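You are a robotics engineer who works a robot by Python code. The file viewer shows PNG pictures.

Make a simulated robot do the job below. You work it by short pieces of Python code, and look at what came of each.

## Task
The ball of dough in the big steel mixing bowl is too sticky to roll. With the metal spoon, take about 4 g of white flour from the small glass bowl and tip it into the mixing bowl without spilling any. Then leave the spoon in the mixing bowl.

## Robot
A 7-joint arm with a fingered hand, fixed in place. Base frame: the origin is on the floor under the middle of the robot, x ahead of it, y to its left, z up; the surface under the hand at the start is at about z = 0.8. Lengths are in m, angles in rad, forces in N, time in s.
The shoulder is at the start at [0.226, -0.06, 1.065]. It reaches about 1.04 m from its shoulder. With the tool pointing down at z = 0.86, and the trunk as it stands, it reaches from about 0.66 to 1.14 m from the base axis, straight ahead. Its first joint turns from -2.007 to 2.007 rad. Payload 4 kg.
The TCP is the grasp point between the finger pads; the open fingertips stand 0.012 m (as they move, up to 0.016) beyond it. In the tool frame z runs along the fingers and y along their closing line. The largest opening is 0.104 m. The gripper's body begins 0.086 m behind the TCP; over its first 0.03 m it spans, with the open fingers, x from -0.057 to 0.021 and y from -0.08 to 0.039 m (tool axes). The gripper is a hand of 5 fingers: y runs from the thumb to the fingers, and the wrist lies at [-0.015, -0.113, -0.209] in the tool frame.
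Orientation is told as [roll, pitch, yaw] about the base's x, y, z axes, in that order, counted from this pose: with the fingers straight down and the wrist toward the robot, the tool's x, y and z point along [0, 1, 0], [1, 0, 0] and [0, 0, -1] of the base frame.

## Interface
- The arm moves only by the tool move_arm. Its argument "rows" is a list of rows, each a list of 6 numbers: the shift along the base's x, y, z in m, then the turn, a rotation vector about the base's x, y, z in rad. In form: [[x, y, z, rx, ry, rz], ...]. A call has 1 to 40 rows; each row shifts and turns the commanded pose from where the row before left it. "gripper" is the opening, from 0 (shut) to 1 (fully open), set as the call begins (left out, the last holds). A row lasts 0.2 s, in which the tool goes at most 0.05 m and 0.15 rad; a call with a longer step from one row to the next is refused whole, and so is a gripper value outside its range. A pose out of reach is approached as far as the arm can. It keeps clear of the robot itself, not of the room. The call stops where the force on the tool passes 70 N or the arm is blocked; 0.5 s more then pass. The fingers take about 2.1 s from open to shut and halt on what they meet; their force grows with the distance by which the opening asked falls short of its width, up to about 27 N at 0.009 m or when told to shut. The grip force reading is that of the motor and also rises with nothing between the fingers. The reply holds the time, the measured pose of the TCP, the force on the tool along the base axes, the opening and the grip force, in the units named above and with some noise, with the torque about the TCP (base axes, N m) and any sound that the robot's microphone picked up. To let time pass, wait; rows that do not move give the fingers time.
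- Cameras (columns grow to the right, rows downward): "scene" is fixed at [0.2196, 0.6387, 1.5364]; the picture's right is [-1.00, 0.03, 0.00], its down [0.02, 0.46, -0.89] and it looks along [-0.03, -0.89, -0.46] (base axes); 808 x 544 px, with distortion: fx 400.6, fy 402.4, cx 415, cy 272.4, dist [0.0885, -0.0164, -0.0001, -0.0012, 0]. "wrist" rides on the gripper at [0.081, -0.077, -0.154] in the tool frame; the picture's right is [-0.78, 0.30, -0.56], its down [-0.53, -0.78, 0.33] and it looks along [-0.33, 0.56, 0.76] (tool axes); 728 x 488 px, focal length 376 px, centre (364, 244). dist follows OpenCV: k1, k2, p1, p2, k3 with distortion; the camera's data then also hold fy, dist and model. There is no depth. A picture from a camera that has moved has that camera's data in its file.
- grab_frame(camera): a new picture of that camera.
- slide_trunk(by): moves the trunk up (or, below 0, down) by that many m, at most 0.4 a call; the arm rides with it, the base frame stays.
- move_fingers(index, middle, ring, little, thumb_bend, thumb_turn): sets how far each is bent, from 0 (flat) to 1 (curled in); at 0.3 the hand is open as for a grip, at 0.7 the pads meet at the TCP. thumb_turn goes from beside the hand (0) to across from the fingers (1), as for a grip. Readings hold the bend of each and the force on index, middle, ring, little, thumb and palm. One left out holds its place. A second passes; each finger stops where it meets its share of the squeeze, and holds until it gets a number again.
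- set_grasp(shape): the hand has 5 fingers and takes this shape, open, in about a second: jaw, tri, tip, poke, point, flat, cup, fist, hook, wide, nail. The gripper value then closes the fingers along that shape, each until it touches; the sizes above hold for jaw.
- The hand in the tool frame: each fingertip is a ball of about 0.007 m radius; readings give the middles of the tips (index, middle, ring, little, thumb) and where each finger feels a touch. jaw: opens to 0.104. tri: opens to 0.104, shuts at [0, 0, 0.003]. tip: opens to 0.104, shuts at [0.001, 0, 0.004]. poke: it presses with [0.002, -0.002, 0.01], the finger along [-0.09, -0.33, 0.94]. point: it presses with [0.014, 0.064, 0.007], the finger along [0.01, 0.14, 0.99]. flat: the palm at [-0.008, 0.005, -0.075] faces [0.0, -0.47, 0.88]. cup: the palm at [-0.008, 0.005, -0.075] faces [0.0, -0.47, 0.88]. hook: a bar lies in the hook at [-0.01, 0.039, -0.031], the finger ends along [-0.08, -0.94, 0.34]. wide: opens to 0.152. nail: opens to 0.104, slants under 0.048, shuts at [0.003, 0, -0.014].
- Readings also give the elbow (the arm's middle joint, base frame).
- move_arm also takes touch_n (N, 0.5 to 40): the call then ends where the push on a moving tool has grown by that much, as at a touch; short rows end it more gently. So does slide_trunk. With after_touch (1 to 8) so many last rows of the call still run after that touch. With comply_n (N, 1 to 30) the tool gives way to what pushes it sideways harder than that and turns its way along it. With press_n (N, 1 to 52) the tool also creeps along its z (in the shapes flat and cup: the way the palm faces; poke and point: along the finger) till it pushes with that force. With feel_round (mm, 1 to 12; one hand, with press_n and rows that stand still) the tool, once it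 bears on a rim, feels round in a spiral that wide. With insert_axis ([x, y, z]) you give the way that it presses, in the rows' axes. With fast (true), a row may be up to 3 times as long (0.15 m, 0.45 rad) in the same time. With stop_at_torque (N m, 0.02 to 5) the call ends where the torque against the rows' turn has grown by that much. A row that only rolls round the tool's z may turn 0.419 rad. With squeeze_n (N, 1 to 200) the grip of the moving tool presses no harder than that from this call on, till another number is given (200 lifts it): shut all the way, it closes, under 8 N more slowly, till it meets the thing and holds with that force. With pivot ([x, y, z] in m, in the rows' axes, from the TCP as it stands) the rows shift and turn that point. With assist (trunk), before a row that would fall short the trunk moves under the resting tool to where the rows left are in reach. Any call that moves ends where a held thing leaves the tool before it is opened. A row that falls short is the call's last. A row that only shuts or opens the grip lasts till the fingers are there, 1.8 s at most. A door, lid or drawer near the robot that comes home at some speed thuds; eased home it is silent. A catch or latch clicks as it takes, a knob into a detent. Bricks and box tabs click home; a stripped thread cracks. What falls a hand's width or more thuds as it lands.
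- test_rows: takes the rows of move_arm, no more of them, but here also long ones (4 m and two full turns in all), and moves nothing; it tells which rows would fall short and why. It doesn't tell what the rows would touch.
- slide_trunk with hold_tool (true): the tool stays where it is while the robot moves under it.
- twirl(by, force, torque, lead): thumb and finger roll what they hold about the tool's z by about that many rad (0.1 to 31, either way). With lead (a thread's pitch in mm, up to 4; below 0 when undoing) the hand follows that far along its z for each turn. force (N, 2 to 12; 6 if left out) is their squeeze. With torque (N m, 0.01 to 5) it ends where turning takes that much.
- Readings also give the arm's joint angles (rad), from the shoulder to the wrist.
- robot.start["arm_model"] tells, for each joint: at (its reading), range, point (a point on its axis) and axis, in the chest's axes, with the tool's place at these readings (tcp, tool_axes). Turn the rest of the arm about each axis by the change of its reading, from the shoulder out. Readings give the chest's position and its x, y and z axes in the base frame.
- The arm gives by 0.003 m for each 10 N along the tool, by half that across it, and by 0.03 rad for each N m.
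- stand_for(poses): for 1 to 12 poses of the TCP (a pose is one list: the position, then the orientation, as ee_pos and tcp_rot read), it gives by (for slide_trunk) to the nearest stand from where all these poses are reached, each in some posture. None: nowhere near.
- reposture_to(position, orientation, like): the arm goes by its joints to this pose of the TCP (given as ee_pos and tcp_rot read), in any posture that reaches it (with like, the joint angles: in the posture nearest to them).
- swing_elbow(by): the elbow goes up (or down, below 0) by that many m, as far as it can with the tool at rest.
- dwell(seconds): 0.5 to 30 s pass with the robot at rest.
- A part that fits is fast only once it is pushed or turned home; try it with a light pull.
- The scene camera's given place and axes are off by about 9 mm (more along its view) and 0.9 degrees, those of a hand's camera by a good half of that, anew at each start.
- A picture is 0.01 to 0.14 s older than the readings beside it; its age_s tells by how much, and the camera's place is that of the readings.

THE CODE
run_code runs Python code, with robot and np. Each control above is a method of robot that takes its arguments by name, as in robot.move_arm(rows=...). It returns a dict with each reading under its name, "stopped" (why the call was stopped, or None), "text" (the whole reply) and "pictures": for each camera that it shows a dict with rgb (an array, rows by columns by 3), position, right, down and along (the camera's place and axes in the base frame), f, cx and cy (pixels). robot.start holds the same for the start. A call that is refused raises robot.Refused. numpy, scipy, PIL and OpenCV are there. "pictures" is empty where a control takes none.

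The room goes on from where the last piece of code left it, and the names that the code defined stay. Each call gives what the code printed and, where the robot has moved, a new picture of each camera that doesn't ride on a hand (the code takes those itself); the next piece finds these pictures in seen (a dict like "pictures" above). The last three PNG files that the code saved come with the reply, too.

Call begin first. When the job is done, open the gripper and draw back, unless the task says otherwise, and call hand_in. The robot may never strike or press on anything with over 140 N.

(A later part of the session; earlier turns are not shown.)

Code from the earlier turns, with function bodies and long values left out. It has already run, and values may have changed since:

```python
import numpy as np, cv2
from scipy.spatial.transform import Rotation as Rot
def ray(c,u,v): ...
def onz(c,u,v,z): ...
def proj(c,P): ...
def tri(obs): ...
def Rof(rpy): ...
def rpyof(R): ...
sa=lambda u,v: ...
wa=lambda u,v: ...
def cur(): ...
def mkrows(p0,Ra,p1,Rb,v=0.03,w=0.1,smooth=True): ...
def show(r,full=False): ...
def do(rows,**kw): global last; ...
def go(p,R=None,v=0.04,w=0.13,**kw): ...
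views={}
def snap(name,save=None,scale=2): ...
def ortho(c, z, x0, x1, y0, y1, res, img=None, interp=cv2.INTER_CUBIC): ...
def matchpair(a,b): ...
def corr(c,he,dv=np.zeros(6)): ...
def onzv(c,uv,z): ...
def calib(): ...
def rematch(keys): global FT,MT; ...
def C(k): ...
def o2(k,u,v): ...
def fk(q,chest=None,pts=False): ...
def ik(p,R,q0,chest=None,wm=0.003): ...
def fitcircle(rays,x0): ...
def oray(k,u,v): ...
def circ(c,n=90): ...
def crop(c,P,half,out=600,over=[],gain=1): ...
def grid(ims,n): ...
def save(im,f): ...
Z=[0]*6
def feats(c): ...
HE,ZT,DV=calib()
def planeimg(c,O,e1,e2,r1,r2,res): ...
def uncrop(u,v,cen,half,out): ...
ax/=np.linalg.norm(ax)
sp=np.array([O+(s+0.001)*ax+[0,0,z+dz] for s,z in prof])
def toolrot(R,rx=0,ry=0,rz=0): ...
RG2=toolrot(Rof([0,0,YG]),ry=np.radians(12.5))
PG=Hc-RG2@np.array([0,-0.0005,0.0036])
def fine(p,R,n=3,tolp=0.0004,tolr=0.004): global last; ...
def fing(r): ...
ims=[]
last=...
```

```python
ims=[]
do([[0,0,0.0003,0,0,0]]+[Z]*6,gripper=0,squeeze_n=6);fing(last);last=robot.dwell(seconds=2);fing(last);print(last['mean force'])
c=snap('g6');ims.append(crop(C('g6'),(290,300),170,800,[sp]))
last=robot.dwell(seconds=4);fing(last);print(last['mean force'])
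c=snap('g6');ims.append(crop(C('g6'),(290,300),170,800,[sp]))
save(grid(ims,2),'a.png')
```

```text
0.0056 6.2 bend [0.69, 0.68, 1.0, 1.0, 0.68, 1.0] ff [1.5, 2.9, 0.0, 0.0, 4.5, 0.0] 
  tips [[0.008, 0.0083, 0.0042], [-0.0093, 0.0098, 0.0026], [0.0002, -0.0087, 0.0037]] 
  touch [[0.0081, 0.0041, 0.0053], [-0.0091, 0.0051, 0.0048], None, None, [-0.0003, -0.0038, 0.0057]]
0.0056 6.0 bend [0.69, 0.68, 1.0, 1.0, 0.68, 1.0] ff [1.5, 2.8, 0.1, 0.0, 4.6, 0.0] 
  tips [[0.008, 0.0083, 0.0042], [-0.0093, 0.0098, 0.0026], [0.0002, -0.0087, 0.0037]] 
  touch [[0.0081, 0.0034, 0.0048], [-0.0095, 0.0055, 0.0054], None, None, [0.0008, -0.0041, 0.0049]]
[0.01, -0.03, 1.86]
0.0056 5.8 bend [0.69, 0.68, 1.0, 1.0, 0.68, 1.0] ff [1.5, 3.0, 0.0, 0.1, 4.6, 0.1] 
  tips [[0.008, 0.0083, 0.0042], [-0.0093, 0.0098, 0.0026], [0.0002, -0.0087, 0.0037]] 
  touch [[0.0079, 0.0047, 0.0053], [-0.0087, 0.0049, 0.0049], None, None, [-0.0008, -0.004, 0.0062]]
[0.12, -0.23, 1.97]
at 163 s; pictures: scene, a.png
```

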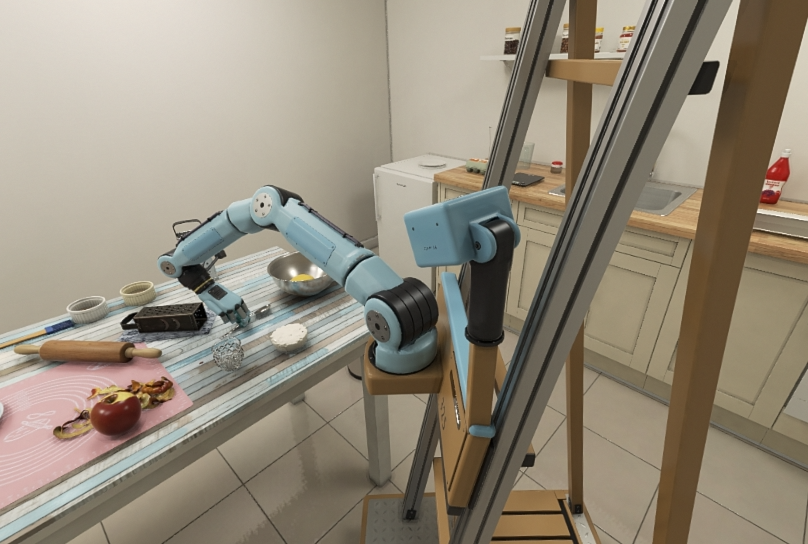

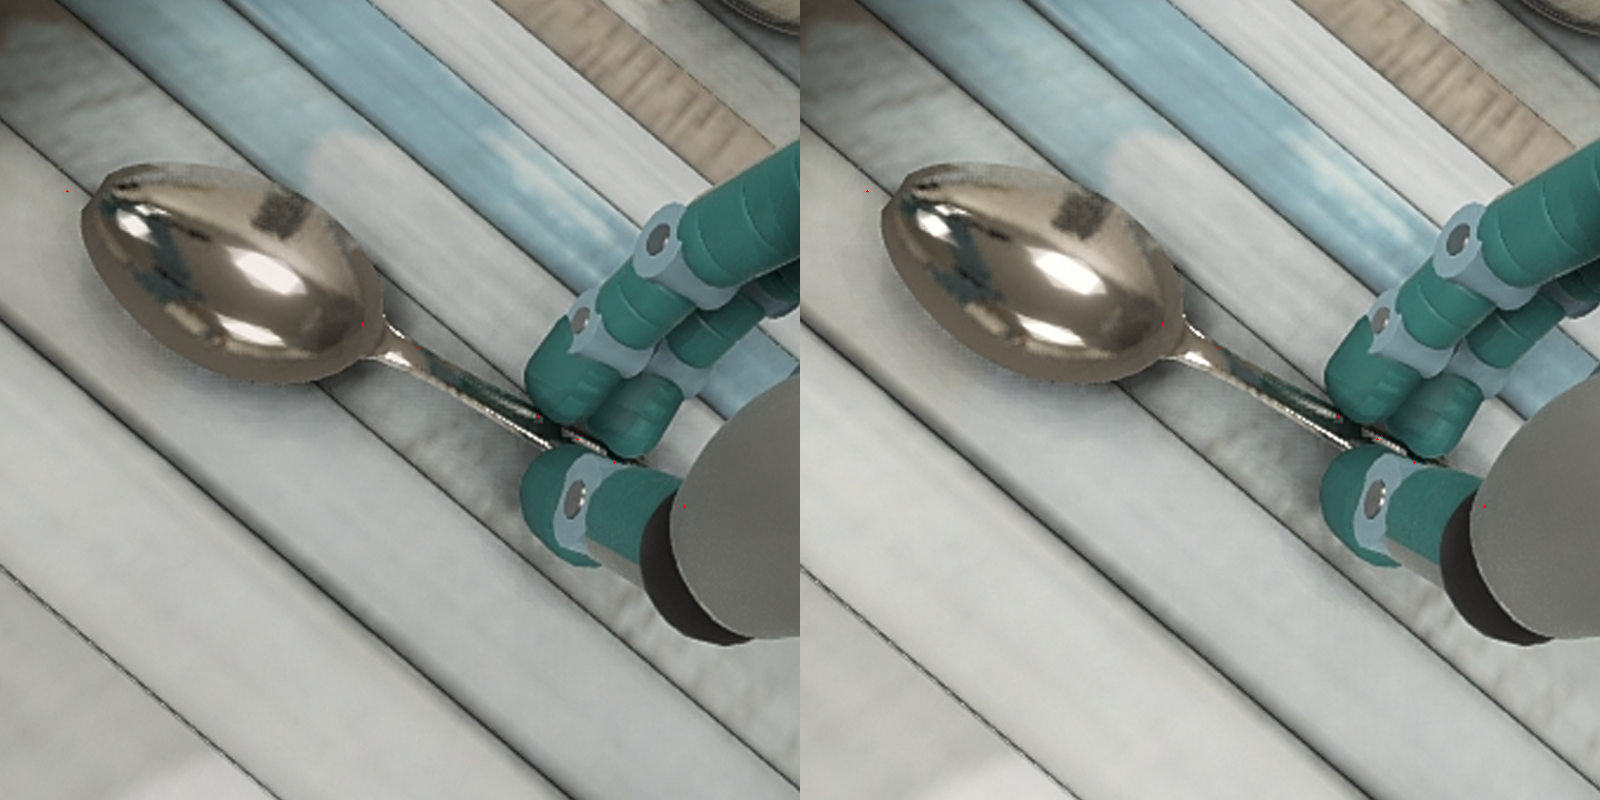

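```python
ims=[crop(C('g6'),(290,300),170,750)]
do([[0,0,0.001,0,0,0]]*8+[Z]*3);fing(last);show(last)
c=snap('g7');ims.append(crop(C('g7'),(290,300),170,750))
for t in (3,10):
    last=robot.dwell(seconds=t);fing(last);print(last['mean force'])
    c=snap('g7');ims.append(crop(C('g7'),(290,300),170,750))
save(grid(ims,2),'a.png')
```

```text
0.0001 5.1 bend [0.69, 0.7, 0.95, 0.96, 0.7, 1.0] ff [0.1, 1.7, 0.0, 0.1, 0.1, 0.0] 
  tips [[0.0086, 0.0054, 0.0047], [-0.0094, 0.0044, 0.0053], [-0.0004, -0.0059, 0.0032]] 
  touch [None, [-0.0089, 0.0005, 0.0085], None, None, None]
t 165.2 pos [0.7227, -0.4116, 0.8217] rot [0.222, -0.001, 2.622] F [-0.5, -0.3, 1.2] T [-0.01, 0.01, 0.01] w 0.0001 g 5.1 stop stopped in row 9: the held thing left the tool; the commanded pose is now the measured one
0.0001 5.1 bend [0.7, 0.71, 1.0, 1.0, 0.7, 1.0] ff [0.0, 0.1, 0.0, 0.0, 0.0, 0.1] 
  tips [[0.0086, 0.0042, 0.0035], [-0.008, 0.0042, 0.0027], [0.0001, -0.0035, 0.0026]] 
  touch None
[0.22, 0.3, 1.31]
0.0001 4.7 bend [0.7, 0.71, 1.0, 1.0, 0.7, 1.0] ff [0.0, 0.1, 0.0, 0.1, 0.0, 0.0] 
  tips [[0.0086, 0.0042, 0.0035], [-0.008, 0.0042, 0.0027], [0.0001, -0.0035, 0.0026]] 
  touch None
[0.21, 0.27, 1.44]
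at 178 s; pictures: scene, a.png
```

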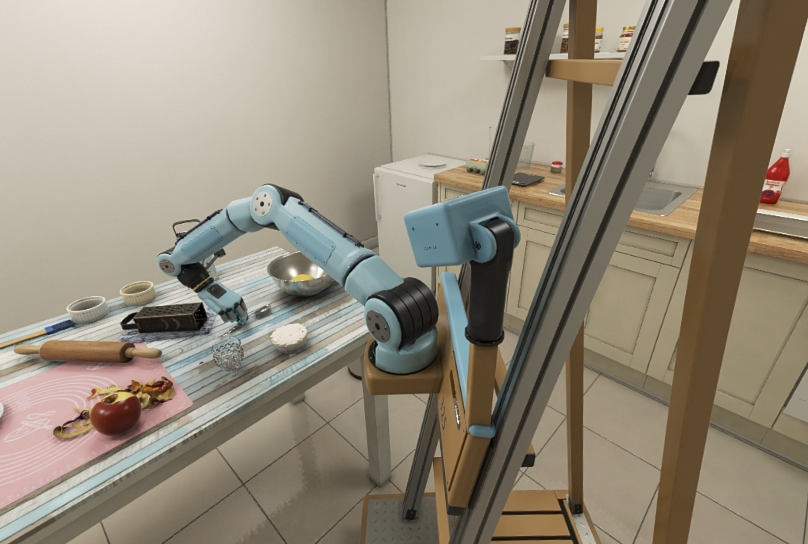

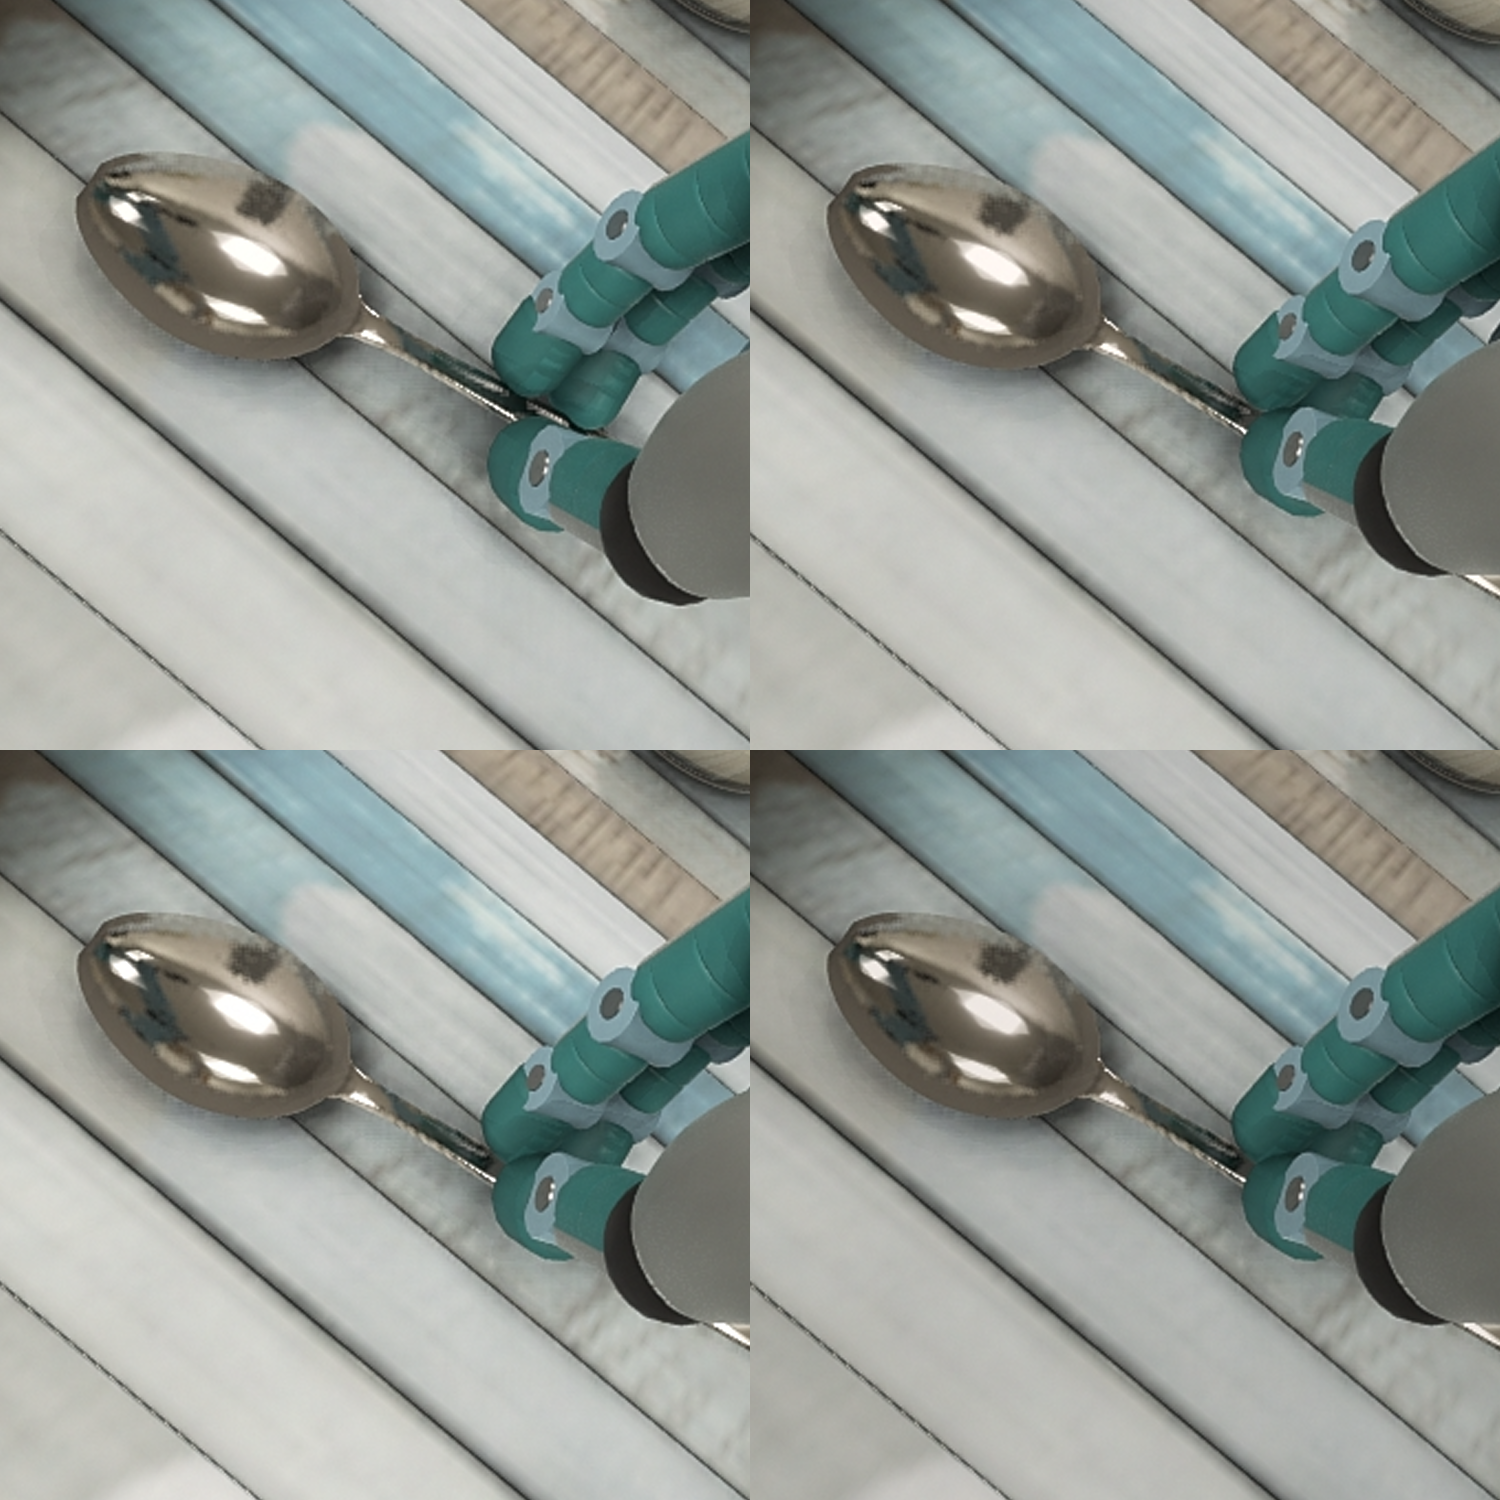

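```python
do([[0,0,0.002,0,0,0]]*4+[Z]);last=robot.dwell(seconds=2);print(last['mean force'])
do([Z]*4,gripper=0.2)
def toolcam(c):
    R=c['R'];d=dict(c);d['position']=R.T@(c['position']-c['tcp'])
    for k in('right','down','along'): d[k]=R.T@c[k]
    return d
tc=[toolcam(corr(views[k],HE)) for k in views]
TC=dict(f=375.9,cx=364.,cy=244.)
for k in ('position','right','down','along'): TC[k]=np.mean([t[k] for t in tc],0);print(k,TC[k],np.std([t[k] for t in tc],0))
def onx(c,u,v,x):
    o,d=ray(c,u,v);return o+d*(x-o[0])/d[0]
U=lambda u,v:uncrop(u,v,(290,300),170,1100)
for x in (0.014,0.017): print('DIP',onx(TC,*U(798,432),x),'PIP',onx(TC,*U(905,317),x))
for x in (0.006,0.009): print('thumb IP',onx(TC,*U(790,695),x))
def tcam(k):
    d=dict(TC);d['rgb']=views[k]['rgb'];return d
def ball(c0,r=0.007):
    d=c0-TC['position'];d/=np.linalg.norm(d);a=np.cross(d,[0,0,1]);a/=np.linalg.norm(a);b=np.cross(d,a)
    t=np.linspace(0,2*np.pi,40);return c0+r*(np.cos(t)[:,None]*a+np.sin(t)[:,None]*b)
tips=np.array([[0.0088,0.0136,0.0039],[-0.009,0.0139,0.0039],[0,-0.015,0.003]])
save(crop(tcam('g4'),(385,320),75,1200,[ball(t) for t in tips]),'a.png')
```

```text
[0.0, 0.08, 0.16]
position [ 0.0822 -0.0732 -0.1488] [0.0008 0.0011 0.0009]
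right [-0.7766  0.2988 -0.5546] [0.0007 0.0011 0.0009]
down [-0.5351 -0.7775  0.3303] [0.0011 0.0008 0.0009]
along [-0.3325  0.5533  0.7637] [0.0009 0.001  0.0008]
DIP [ 0.014   0.0228 -0.0039] PIP [ 0.014   0.0361 -0.0249]
DIP [ 0.017   0.0185 -0.0103] PIP [ 0.017   0.0313 -0.0303]
thumb IP [ 0.006  -0.0181 -0.0125]
thumb IP [ 0.009  -0.0202 -0.0179]
at 183 s; pictures: scene, a.png
```

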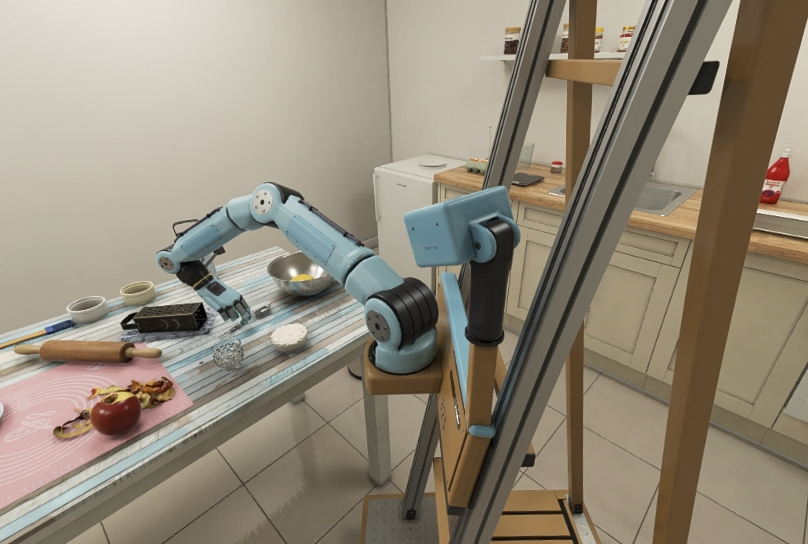

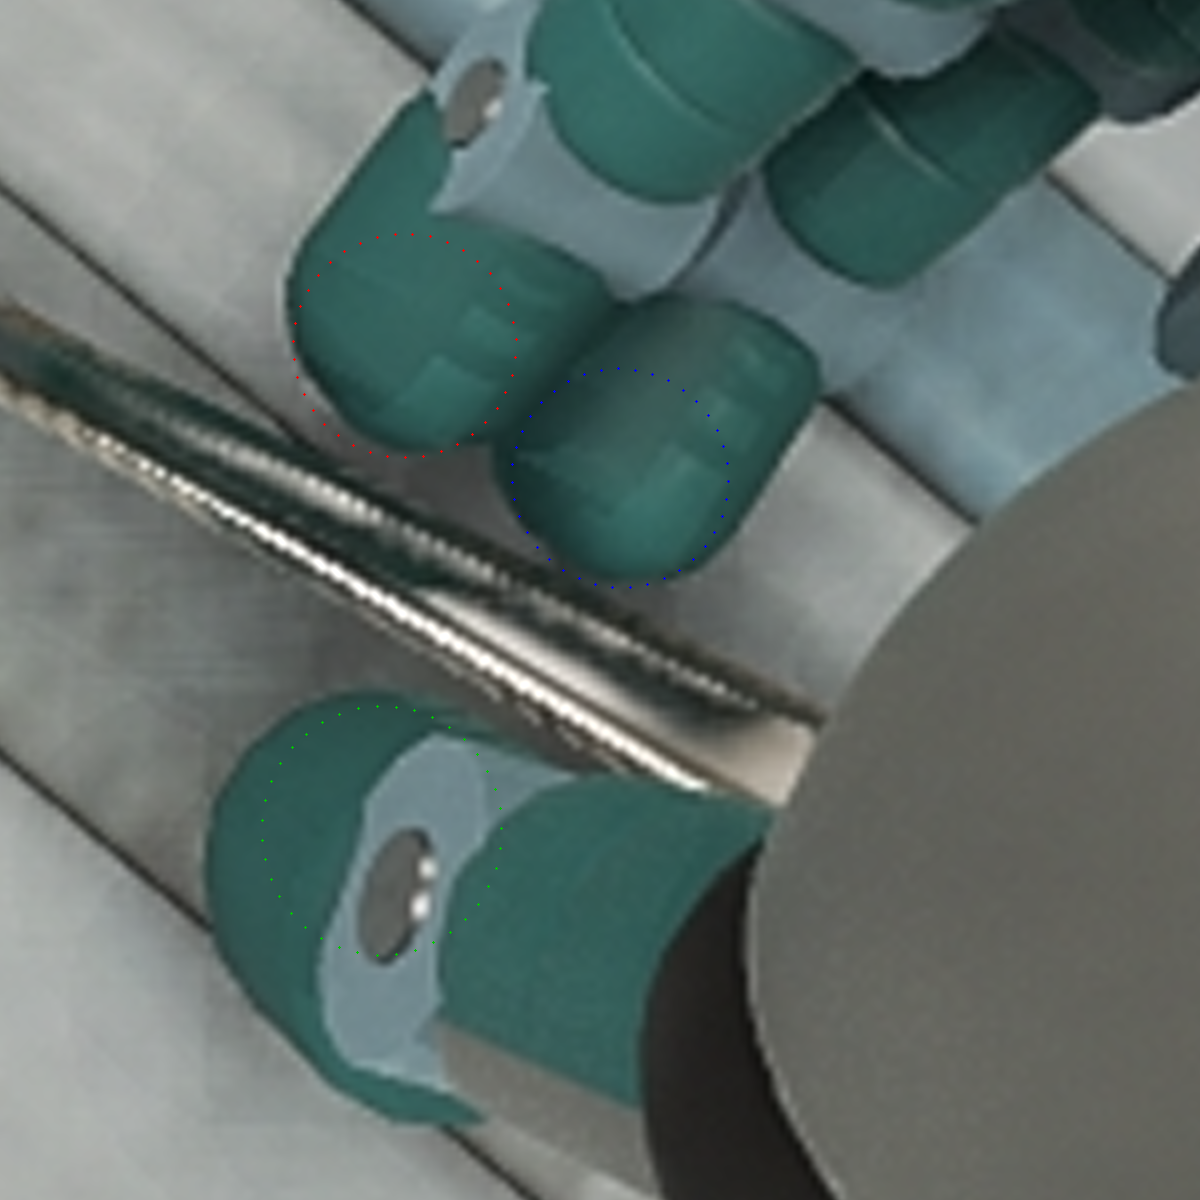

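```python
PG2=np.array([0.7214,-0.4127,0.8156])+0.005*ax+[0,0,-0.0011]
go(PG2+[0,0,0.002],RG2,v=0.004,touch_n=2.5)
fine(PG2,RG2);last=robot.dwell(seconds=3);print(last['mean force'])
do([Z]*4,gripper=0.12);fing(last)
ims=[];c=snap('g8');ims.append(crop(C('g8'),(290,300),170,750))
do([Z]*6,gripper=0.055,squeeze_n=3);fing(last);last=robot.dwell(seconds=2);fing(last);print(last['mean force'],last['ee_pos'])
c=snap('g8');ims.append(crop(C('g8'),(290,300),170,750))
save(grid(ims,2),'a.png')
```

```text
t 184.8 pos [0.7199, -0.4168, 0.816] rot [0.222, -0.001, 2.622] F [-0.9, -0.1, 0.6] T [0.0, 0.04, -0.02] w 0.0185 g 0.1 stop None
t 190.3 pos [0.7176, -0.4159, 0.8141] rot [0.221, 0.003, 2.617] F [0.9, 0.0, -0.8] T [0.04, 0.03, 0.01] w 0.0197 g 0.0 stop None
[0.13, -0.03, -0.08]
0.0111 0.1 bend [0.65, 0.65, 0.95, 0.96, 0.66, 1.0] ff [0.1, 0.1, 0.0, 0.0, 0.0, 0.1] 
  tips [[0.0084, 0.0128, 0.0045], [-0.0087, 0.0132, 0.0035], [0.0001, -0.0146, 0.0035]] 
  touch None
0.0067 2.1 bend [0.68, 0.68, 0.98, 0.99, 0.68, 1.0] ff [0.9, 1.0, 0.0, 0.0, 1.8, 0.0] 
  tips [[0.0088, 0.0103, 0.004], [-0.0087, 0.0099, 0.0035], [0.0, -0.0107, 0.0023]] 
  touch [[0.0094, 0.0036, 0.0036], [-0.0097, 0.0037, 0.004], None, None, [-0.0007, -0.0037, 0.0027]]
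0.0043 1.4 bend [0.67, 0.68, 0.97, 0.98, 0.69, 1.0] ff [0.8, 0.6, 0.0, 0.0, 1.6, 0.0] 
  tips [[0.0088, 0.0103, 0.004], [-0.0087, 0.0099, 0.0035], [0.0, -0.0107, 0.0023]] 
  touch [[0.0091, 0.0038, 0.0036], [-0.0092, 0.0042, 0.0037], None, None, [-0.001, -0.0037, 0.0029]]
[-0.11, -0.01, 0.1] [0.7172, -0.4164, 0.8152]
at 199 s; pictures: scene, a.png
```

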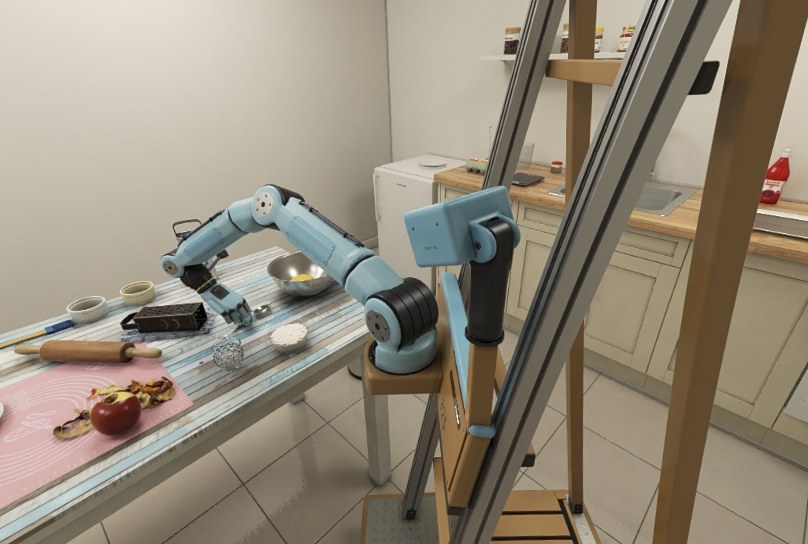

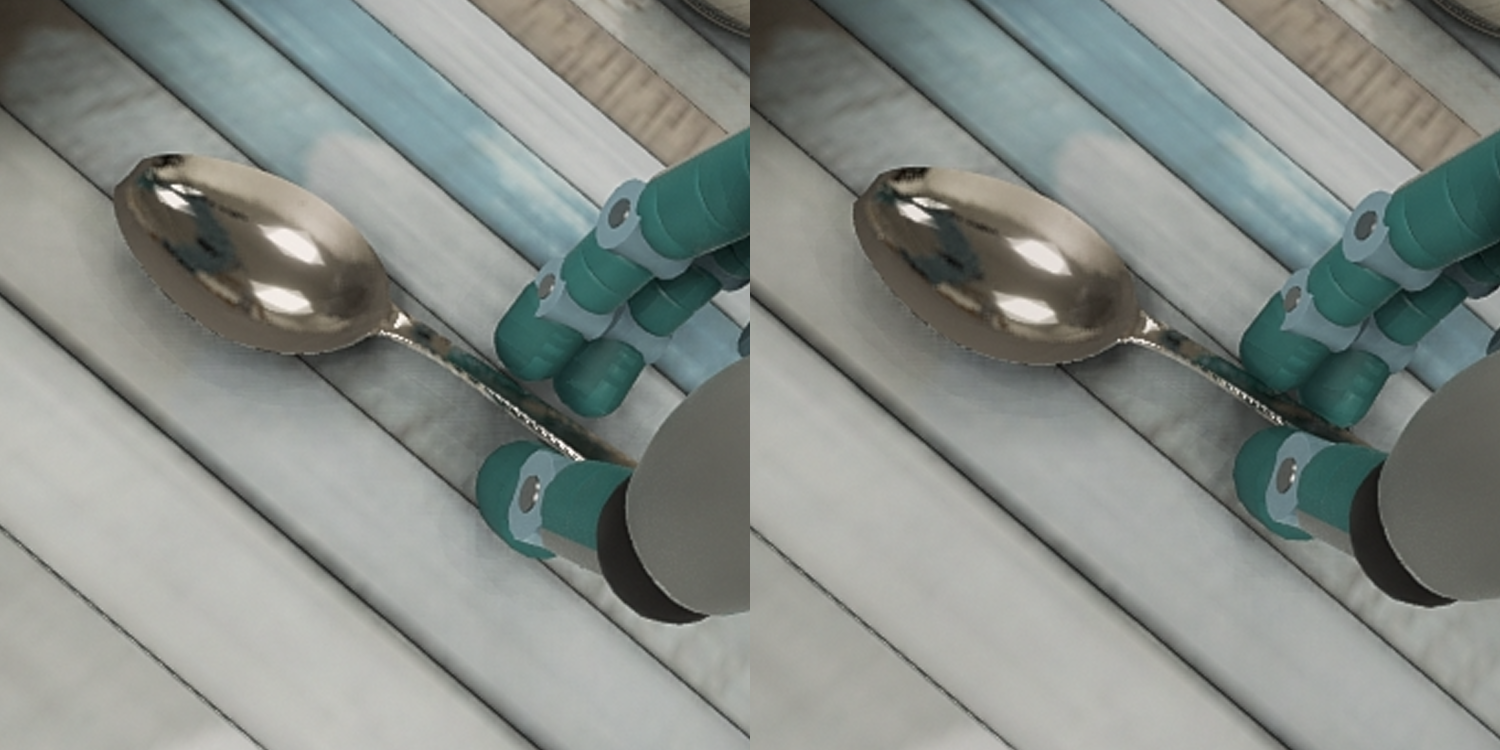

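```python
ims=[crop(C('g8'),(290,300),170,750)]
do([Z]*6,gripper=0,squeeze_n=4);fing(last);last=robot.dwell(seconds=2);fing(last);print(last['mean force'],last['ee_pos'])
c=snap('g9');ims.append(crop(C('g9'),(290,300),170,750))
do([Z]*6,squeeze_n=6);fing(last);last=robot.dwell(seconds=2);fing(last);print(last['mean force'],last['ee_pos'])
c=snap('g9');ims.append(crop(C('g9'),(290,300),170,750))
save(grid(ims,2),'a.png')
```

```text
0.0046 3.9 bend [0.68, 0.68, 1.0, 1.0, 0.68, 1.0] ff [1.7, 1.7, 0.0, 0.1, 3.3, 0.0] 
  tips [[0.0088, 0.0103, 0.004], [-0.0084, 0.0106, 0.0033], [0.0, -0.0107, 0.0023]] 
  touch [[0.0094, 0.0044, 0.0038], [-0.0077, 0.0042, 0.0046], None, None, [0.0002, -0.0039, 0.003]]
0.0053 3.9 bend [0.68, 0.69, 1.0, 1.0, 0.68, 1.0] ff [1.7, 1.9, 0.1, 0.1, 3.5, 0.1] 
  tips [[0.009, 0.0095, 0.0039], [-0.0091, 0.0095, 0.0033], [0.0, -0.0107, 0.0023]] 
  touch [[0.0088, 0.0044, 0.0035], [-0.0092, 0.0037, 0.0036], None, None, [0.0001, -0.0038, 0.0033]]
[0.14, 0.07, -0.12] [0.7172, -0.4165, 0.8151]
0.0038 5.9 bend [0.68, 0.69, 1.0, 1.0, 0.69, 1.0] ff [2.4, 2.7, 0.0, 0.0, 5.1, 0.1] 
  tips [[0.009, 0.0095, 0.0039], [-0.0094, 0.0088, 0.0043], [0.0, -0.0107, 0.0023]] 
  touch [[0.0097, 0.0044, 0.0037], [-0.0099, 0.0038, 0.0029], None, None, [0.0, -0.0036, 0.0035]]
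0.0038 6.4 bend [0.68, 0.69, 1.0, 1.0, 0.69, 1.0] ff [2.4, 2.7, 0.0, 0.0, 5.0, 0.0] 
  tips [[0.009, 0.0095, 0.0039], [-0.0094, 0.0088, 0.0043], [0.0, -0.0107, 0.0023]] 
  touch [[0.0096, 0.004, 0.0044], [-0.0085, 0.0049, 0.0029], None, None, [-0.0007, -0.0038, 0.0039]]
[0.17, 0.23, -0.02] [0.7172, -0.4164, 0.8151]
at 206 s; pictures: scene, a.png
```

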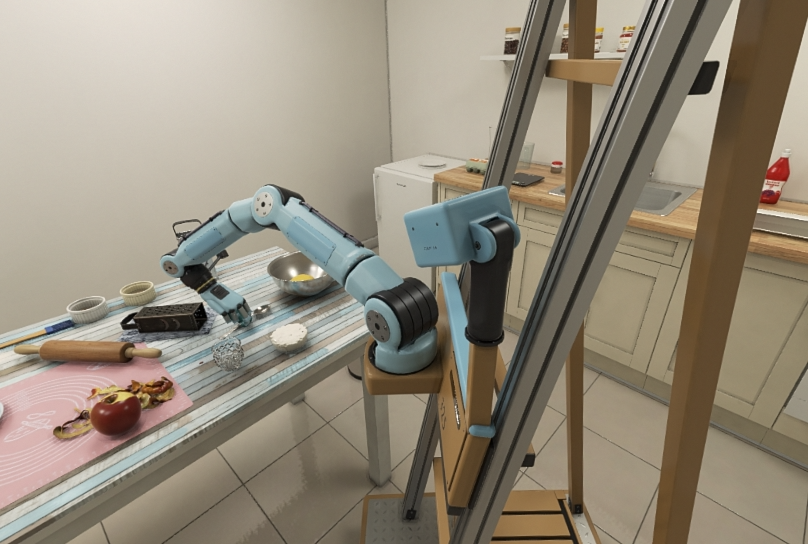

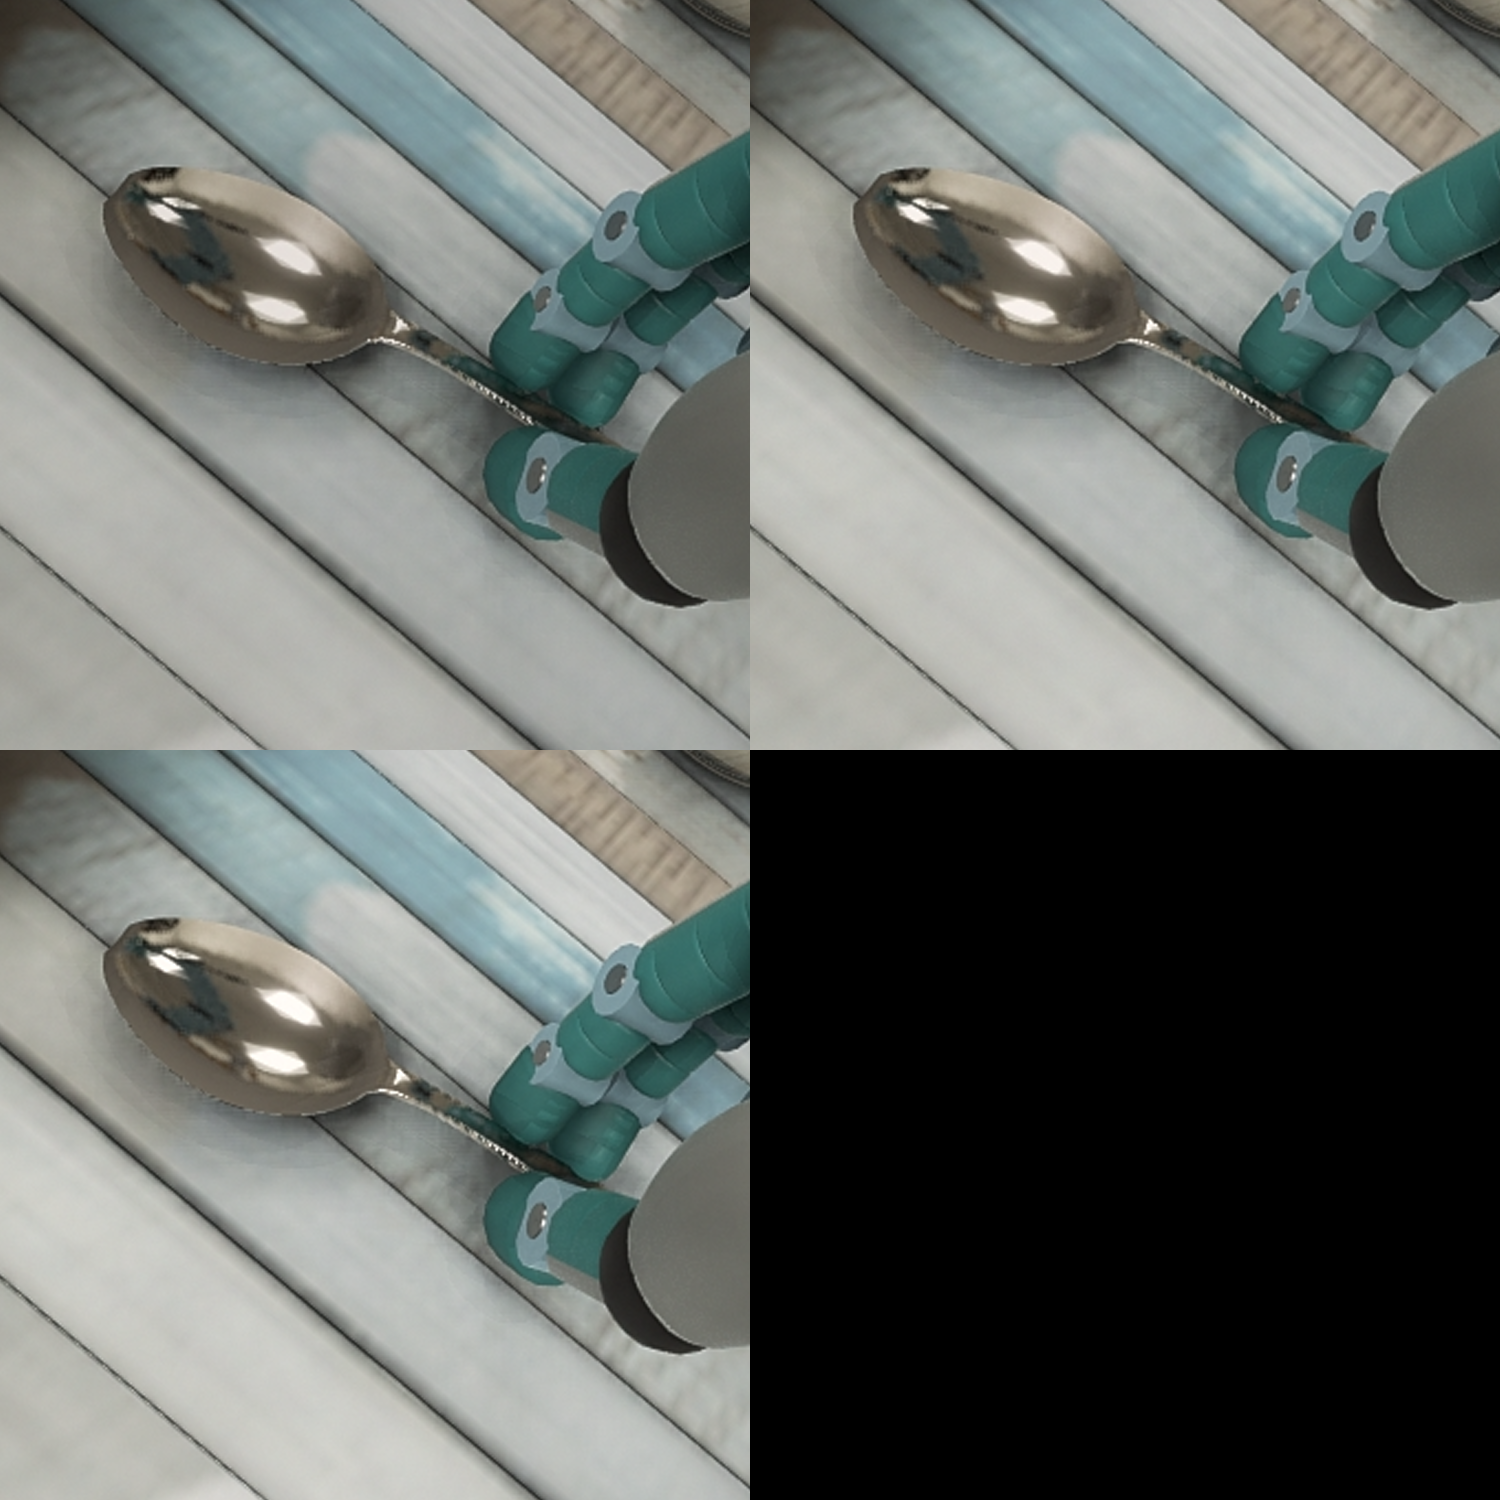

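```python
ims=[crop(C('g9'),(290,300),170,750)]
P_grasp,R_grasp=cur()
do([[0,0,0.002,0,0,0]]*4+[Z]*2);fing(last);show(last)
c=snap('h1');ims.append(crop(C('h1'),(290,300),170,750))
for t,k in ((3,'h2'),(10,'h3')):
    last=robot.dwell(seconds=t);fing(last);print(last['mean force'])
    c=snap(k);ims.append(crop(C(k),(290,300),170,750))
save(grid(ims,2),'a.png')
```

```text
0.0027 5.7 bend [0.68, 0.69, 1.0, 1.0, 0.7, 1.0] ff [2.2, 2.7, 0.1, 0.0, 5.1, 0.0] 
  tips [[0.009, 0.0095, 0.0039], [-0.0083, 0.0082, 0.0028], [0.0, -0.0107, 0.0023]] 
  touch [[0.0092, 0.0039, 0.0043], [-0.0087, 0.0042, 0.0023], None, None, [-0.0009, -0.0044, 0.0036]]
t 206.9 pos [0.7184, -0.4168, 0.8229] rot [0.217, -0.002, 2.625] F [-0.5, 0.1, -0.5] T [0.02, 0.0, -0.02] w 0.0027 g 5.7 stop None
0.0027 5.8 bend [0.68, 0.68, 1.0, 1.0, 0.7, 1.0] ff [2.6, 3.0, 0.0, 0.1, 5.6, 0.1] 
  tips [[0.009, 0.0095, 0.0039], [-0.0072, 0.0106, 0.0036], [-0.0003, -0.0092, 0.003]] 
  touch [[0.0079, 0.0043, 0.0048], [-0.009, 0.0037, 0.0049], None, None, [-0.001, -0.0029, 0.0028]]
[0.11, 0.05, -0.44]
0.004 6.0 bend [0.69, 0.68, 1.0, 1.0, 0.69, 1.0] ff [2.5, 2.0, 0.1, 0.0, 4.8, 0.0] 
  tips [[0.0094, 0.0081, 0.0042], [-0.0089, 0.0099, 0.0045], [0.0003, -0.0101, 0.0032]] 
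  touch [[0.0083, 0.0026, 0.0049], [-0.0086, 0.0035, 0.0037], None, None, [-0.0009, -0.005, 0.0029]]
[-0.06, 0.03, -0.35]
at 220 s; pictures: scene, a.png
```

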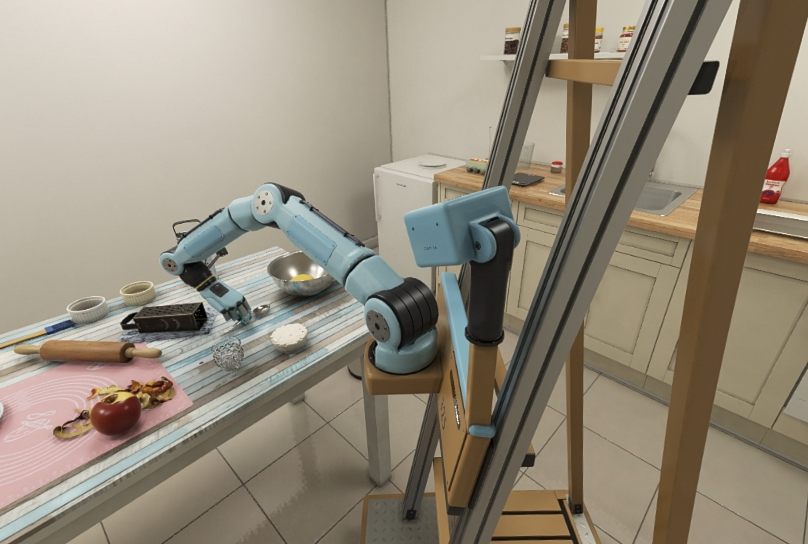

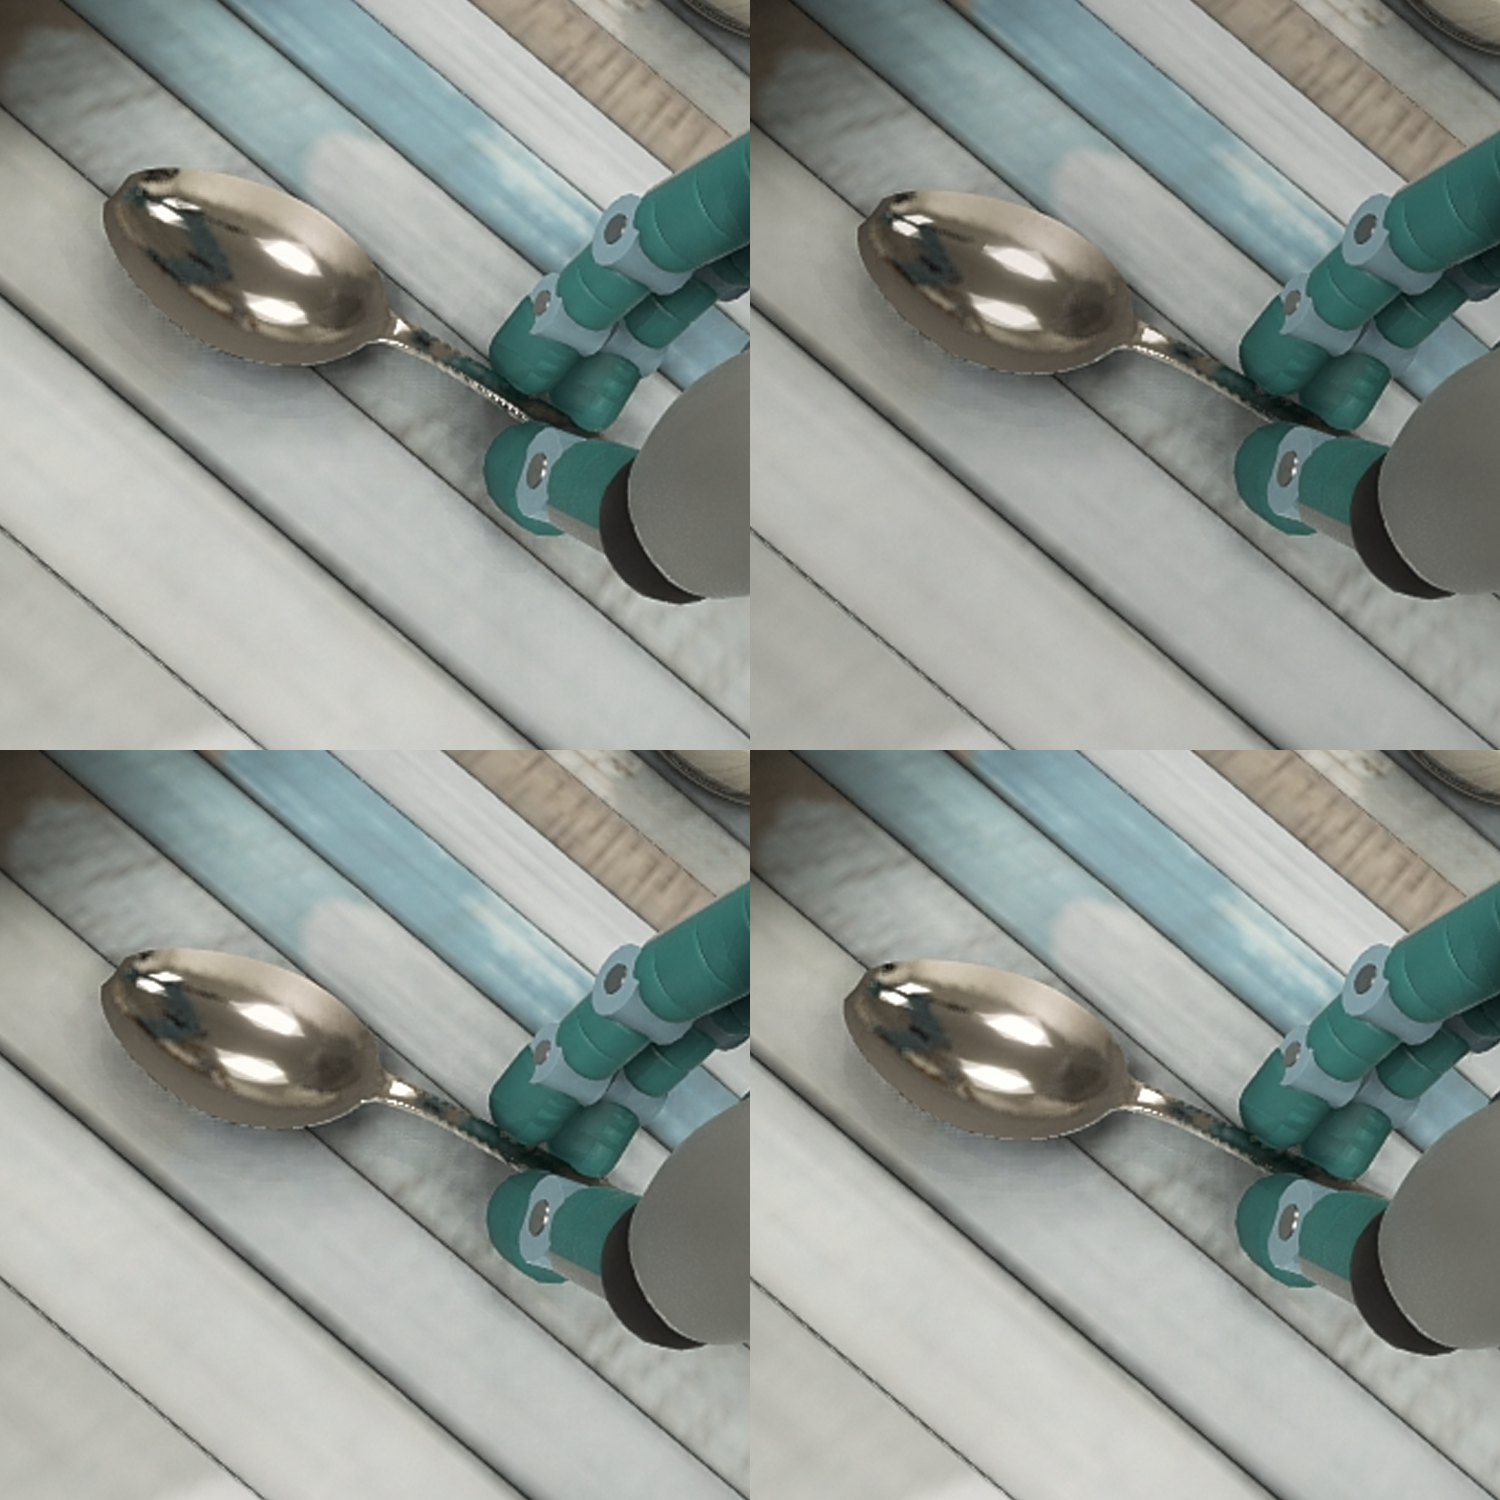

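```python
ims=[]
def look(k='tmp',cen=(290,300),half=170,out=600,over=[]):
    snap(k);return crop(tcam(k),cen,half,out,over)
ims.append(look())
do([[0,0,-0.002,0,0,0]]*4+[Z]*3);fing(last);show(last);ims.append(look())
for sq in (9,13):
    do([Z]*6,squeeze_n=sq);last=robot.dwell(seconds=2);fing(last);print(last['mean force']);ims.append(look())
    if last['finger forces'][4]<1: break
save(grid(ims,2),'a.png')
```

```text
0.004 6.0 bend [0.69, 0.68, 1.0, 1.0, 0.69, 1.0] ff [2.5, 2.7, 0.0, 0.1, 5.2, 0.0] 
  tips [[0.0094, 0.0081, 0.0042], [-0.0089, 0.0099, 0.0045], [0.0003, -0.0101, 0.0032]] 
  touch [[0.0093, 0.0027, 0.004], [-0.0089, 0.0036, 0.0026], None, None, [-0.0013, -0.0037, 0.0023]]
t 221.4 pos [0.7186, -0.4158, 0.8162] rot [0.219, -0.002, 2.625] F [0.5, 0.5, 0.3] T [0.01, 0.01, 0.04] w 0.004 g 6.0 stop None
0.0045 8.9 bend [0.69, 0.69, 1.0, 1.0, 0.69, 1.0] ff [3.8, 4.1, 0.0, 0.0, 8.0, 0.0] 
  tips [[0.0094, 0.0081, 0.0042], [-0.0089, 0.0093, 0.0033], [0.0004, -0.0099, 0.0031]] 
  touch [[0.009, 0.0025, 0.0038], [-0.0088, 0.003, 0.0033], None, None, [-0.0002, -0.0039, 0.0036]]
[0.09, -0.1, -0.08]
0.0033 13.4 bend [0.69, 0.69, 1.0, 1.0, 0.69, 1.0] ff [6.0, 6.2, 0.0, 0.0, 12.1, 0.0] 
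  tips [[0.0094, 0.0081, 0.0042], [-0.0086, 0.0095, 0.0037], [-0.0002, -0.0094, 0.0035]] 
  touch [[0.0087, 0.0041, 0.0038], [-0.0101, 0.0046, 0.0035], None, None, [-0.0005, -0.0042, 0.0028]]
[0.04, 0.01, 0.68]
at 228 s; pictures: scene, a.png
```

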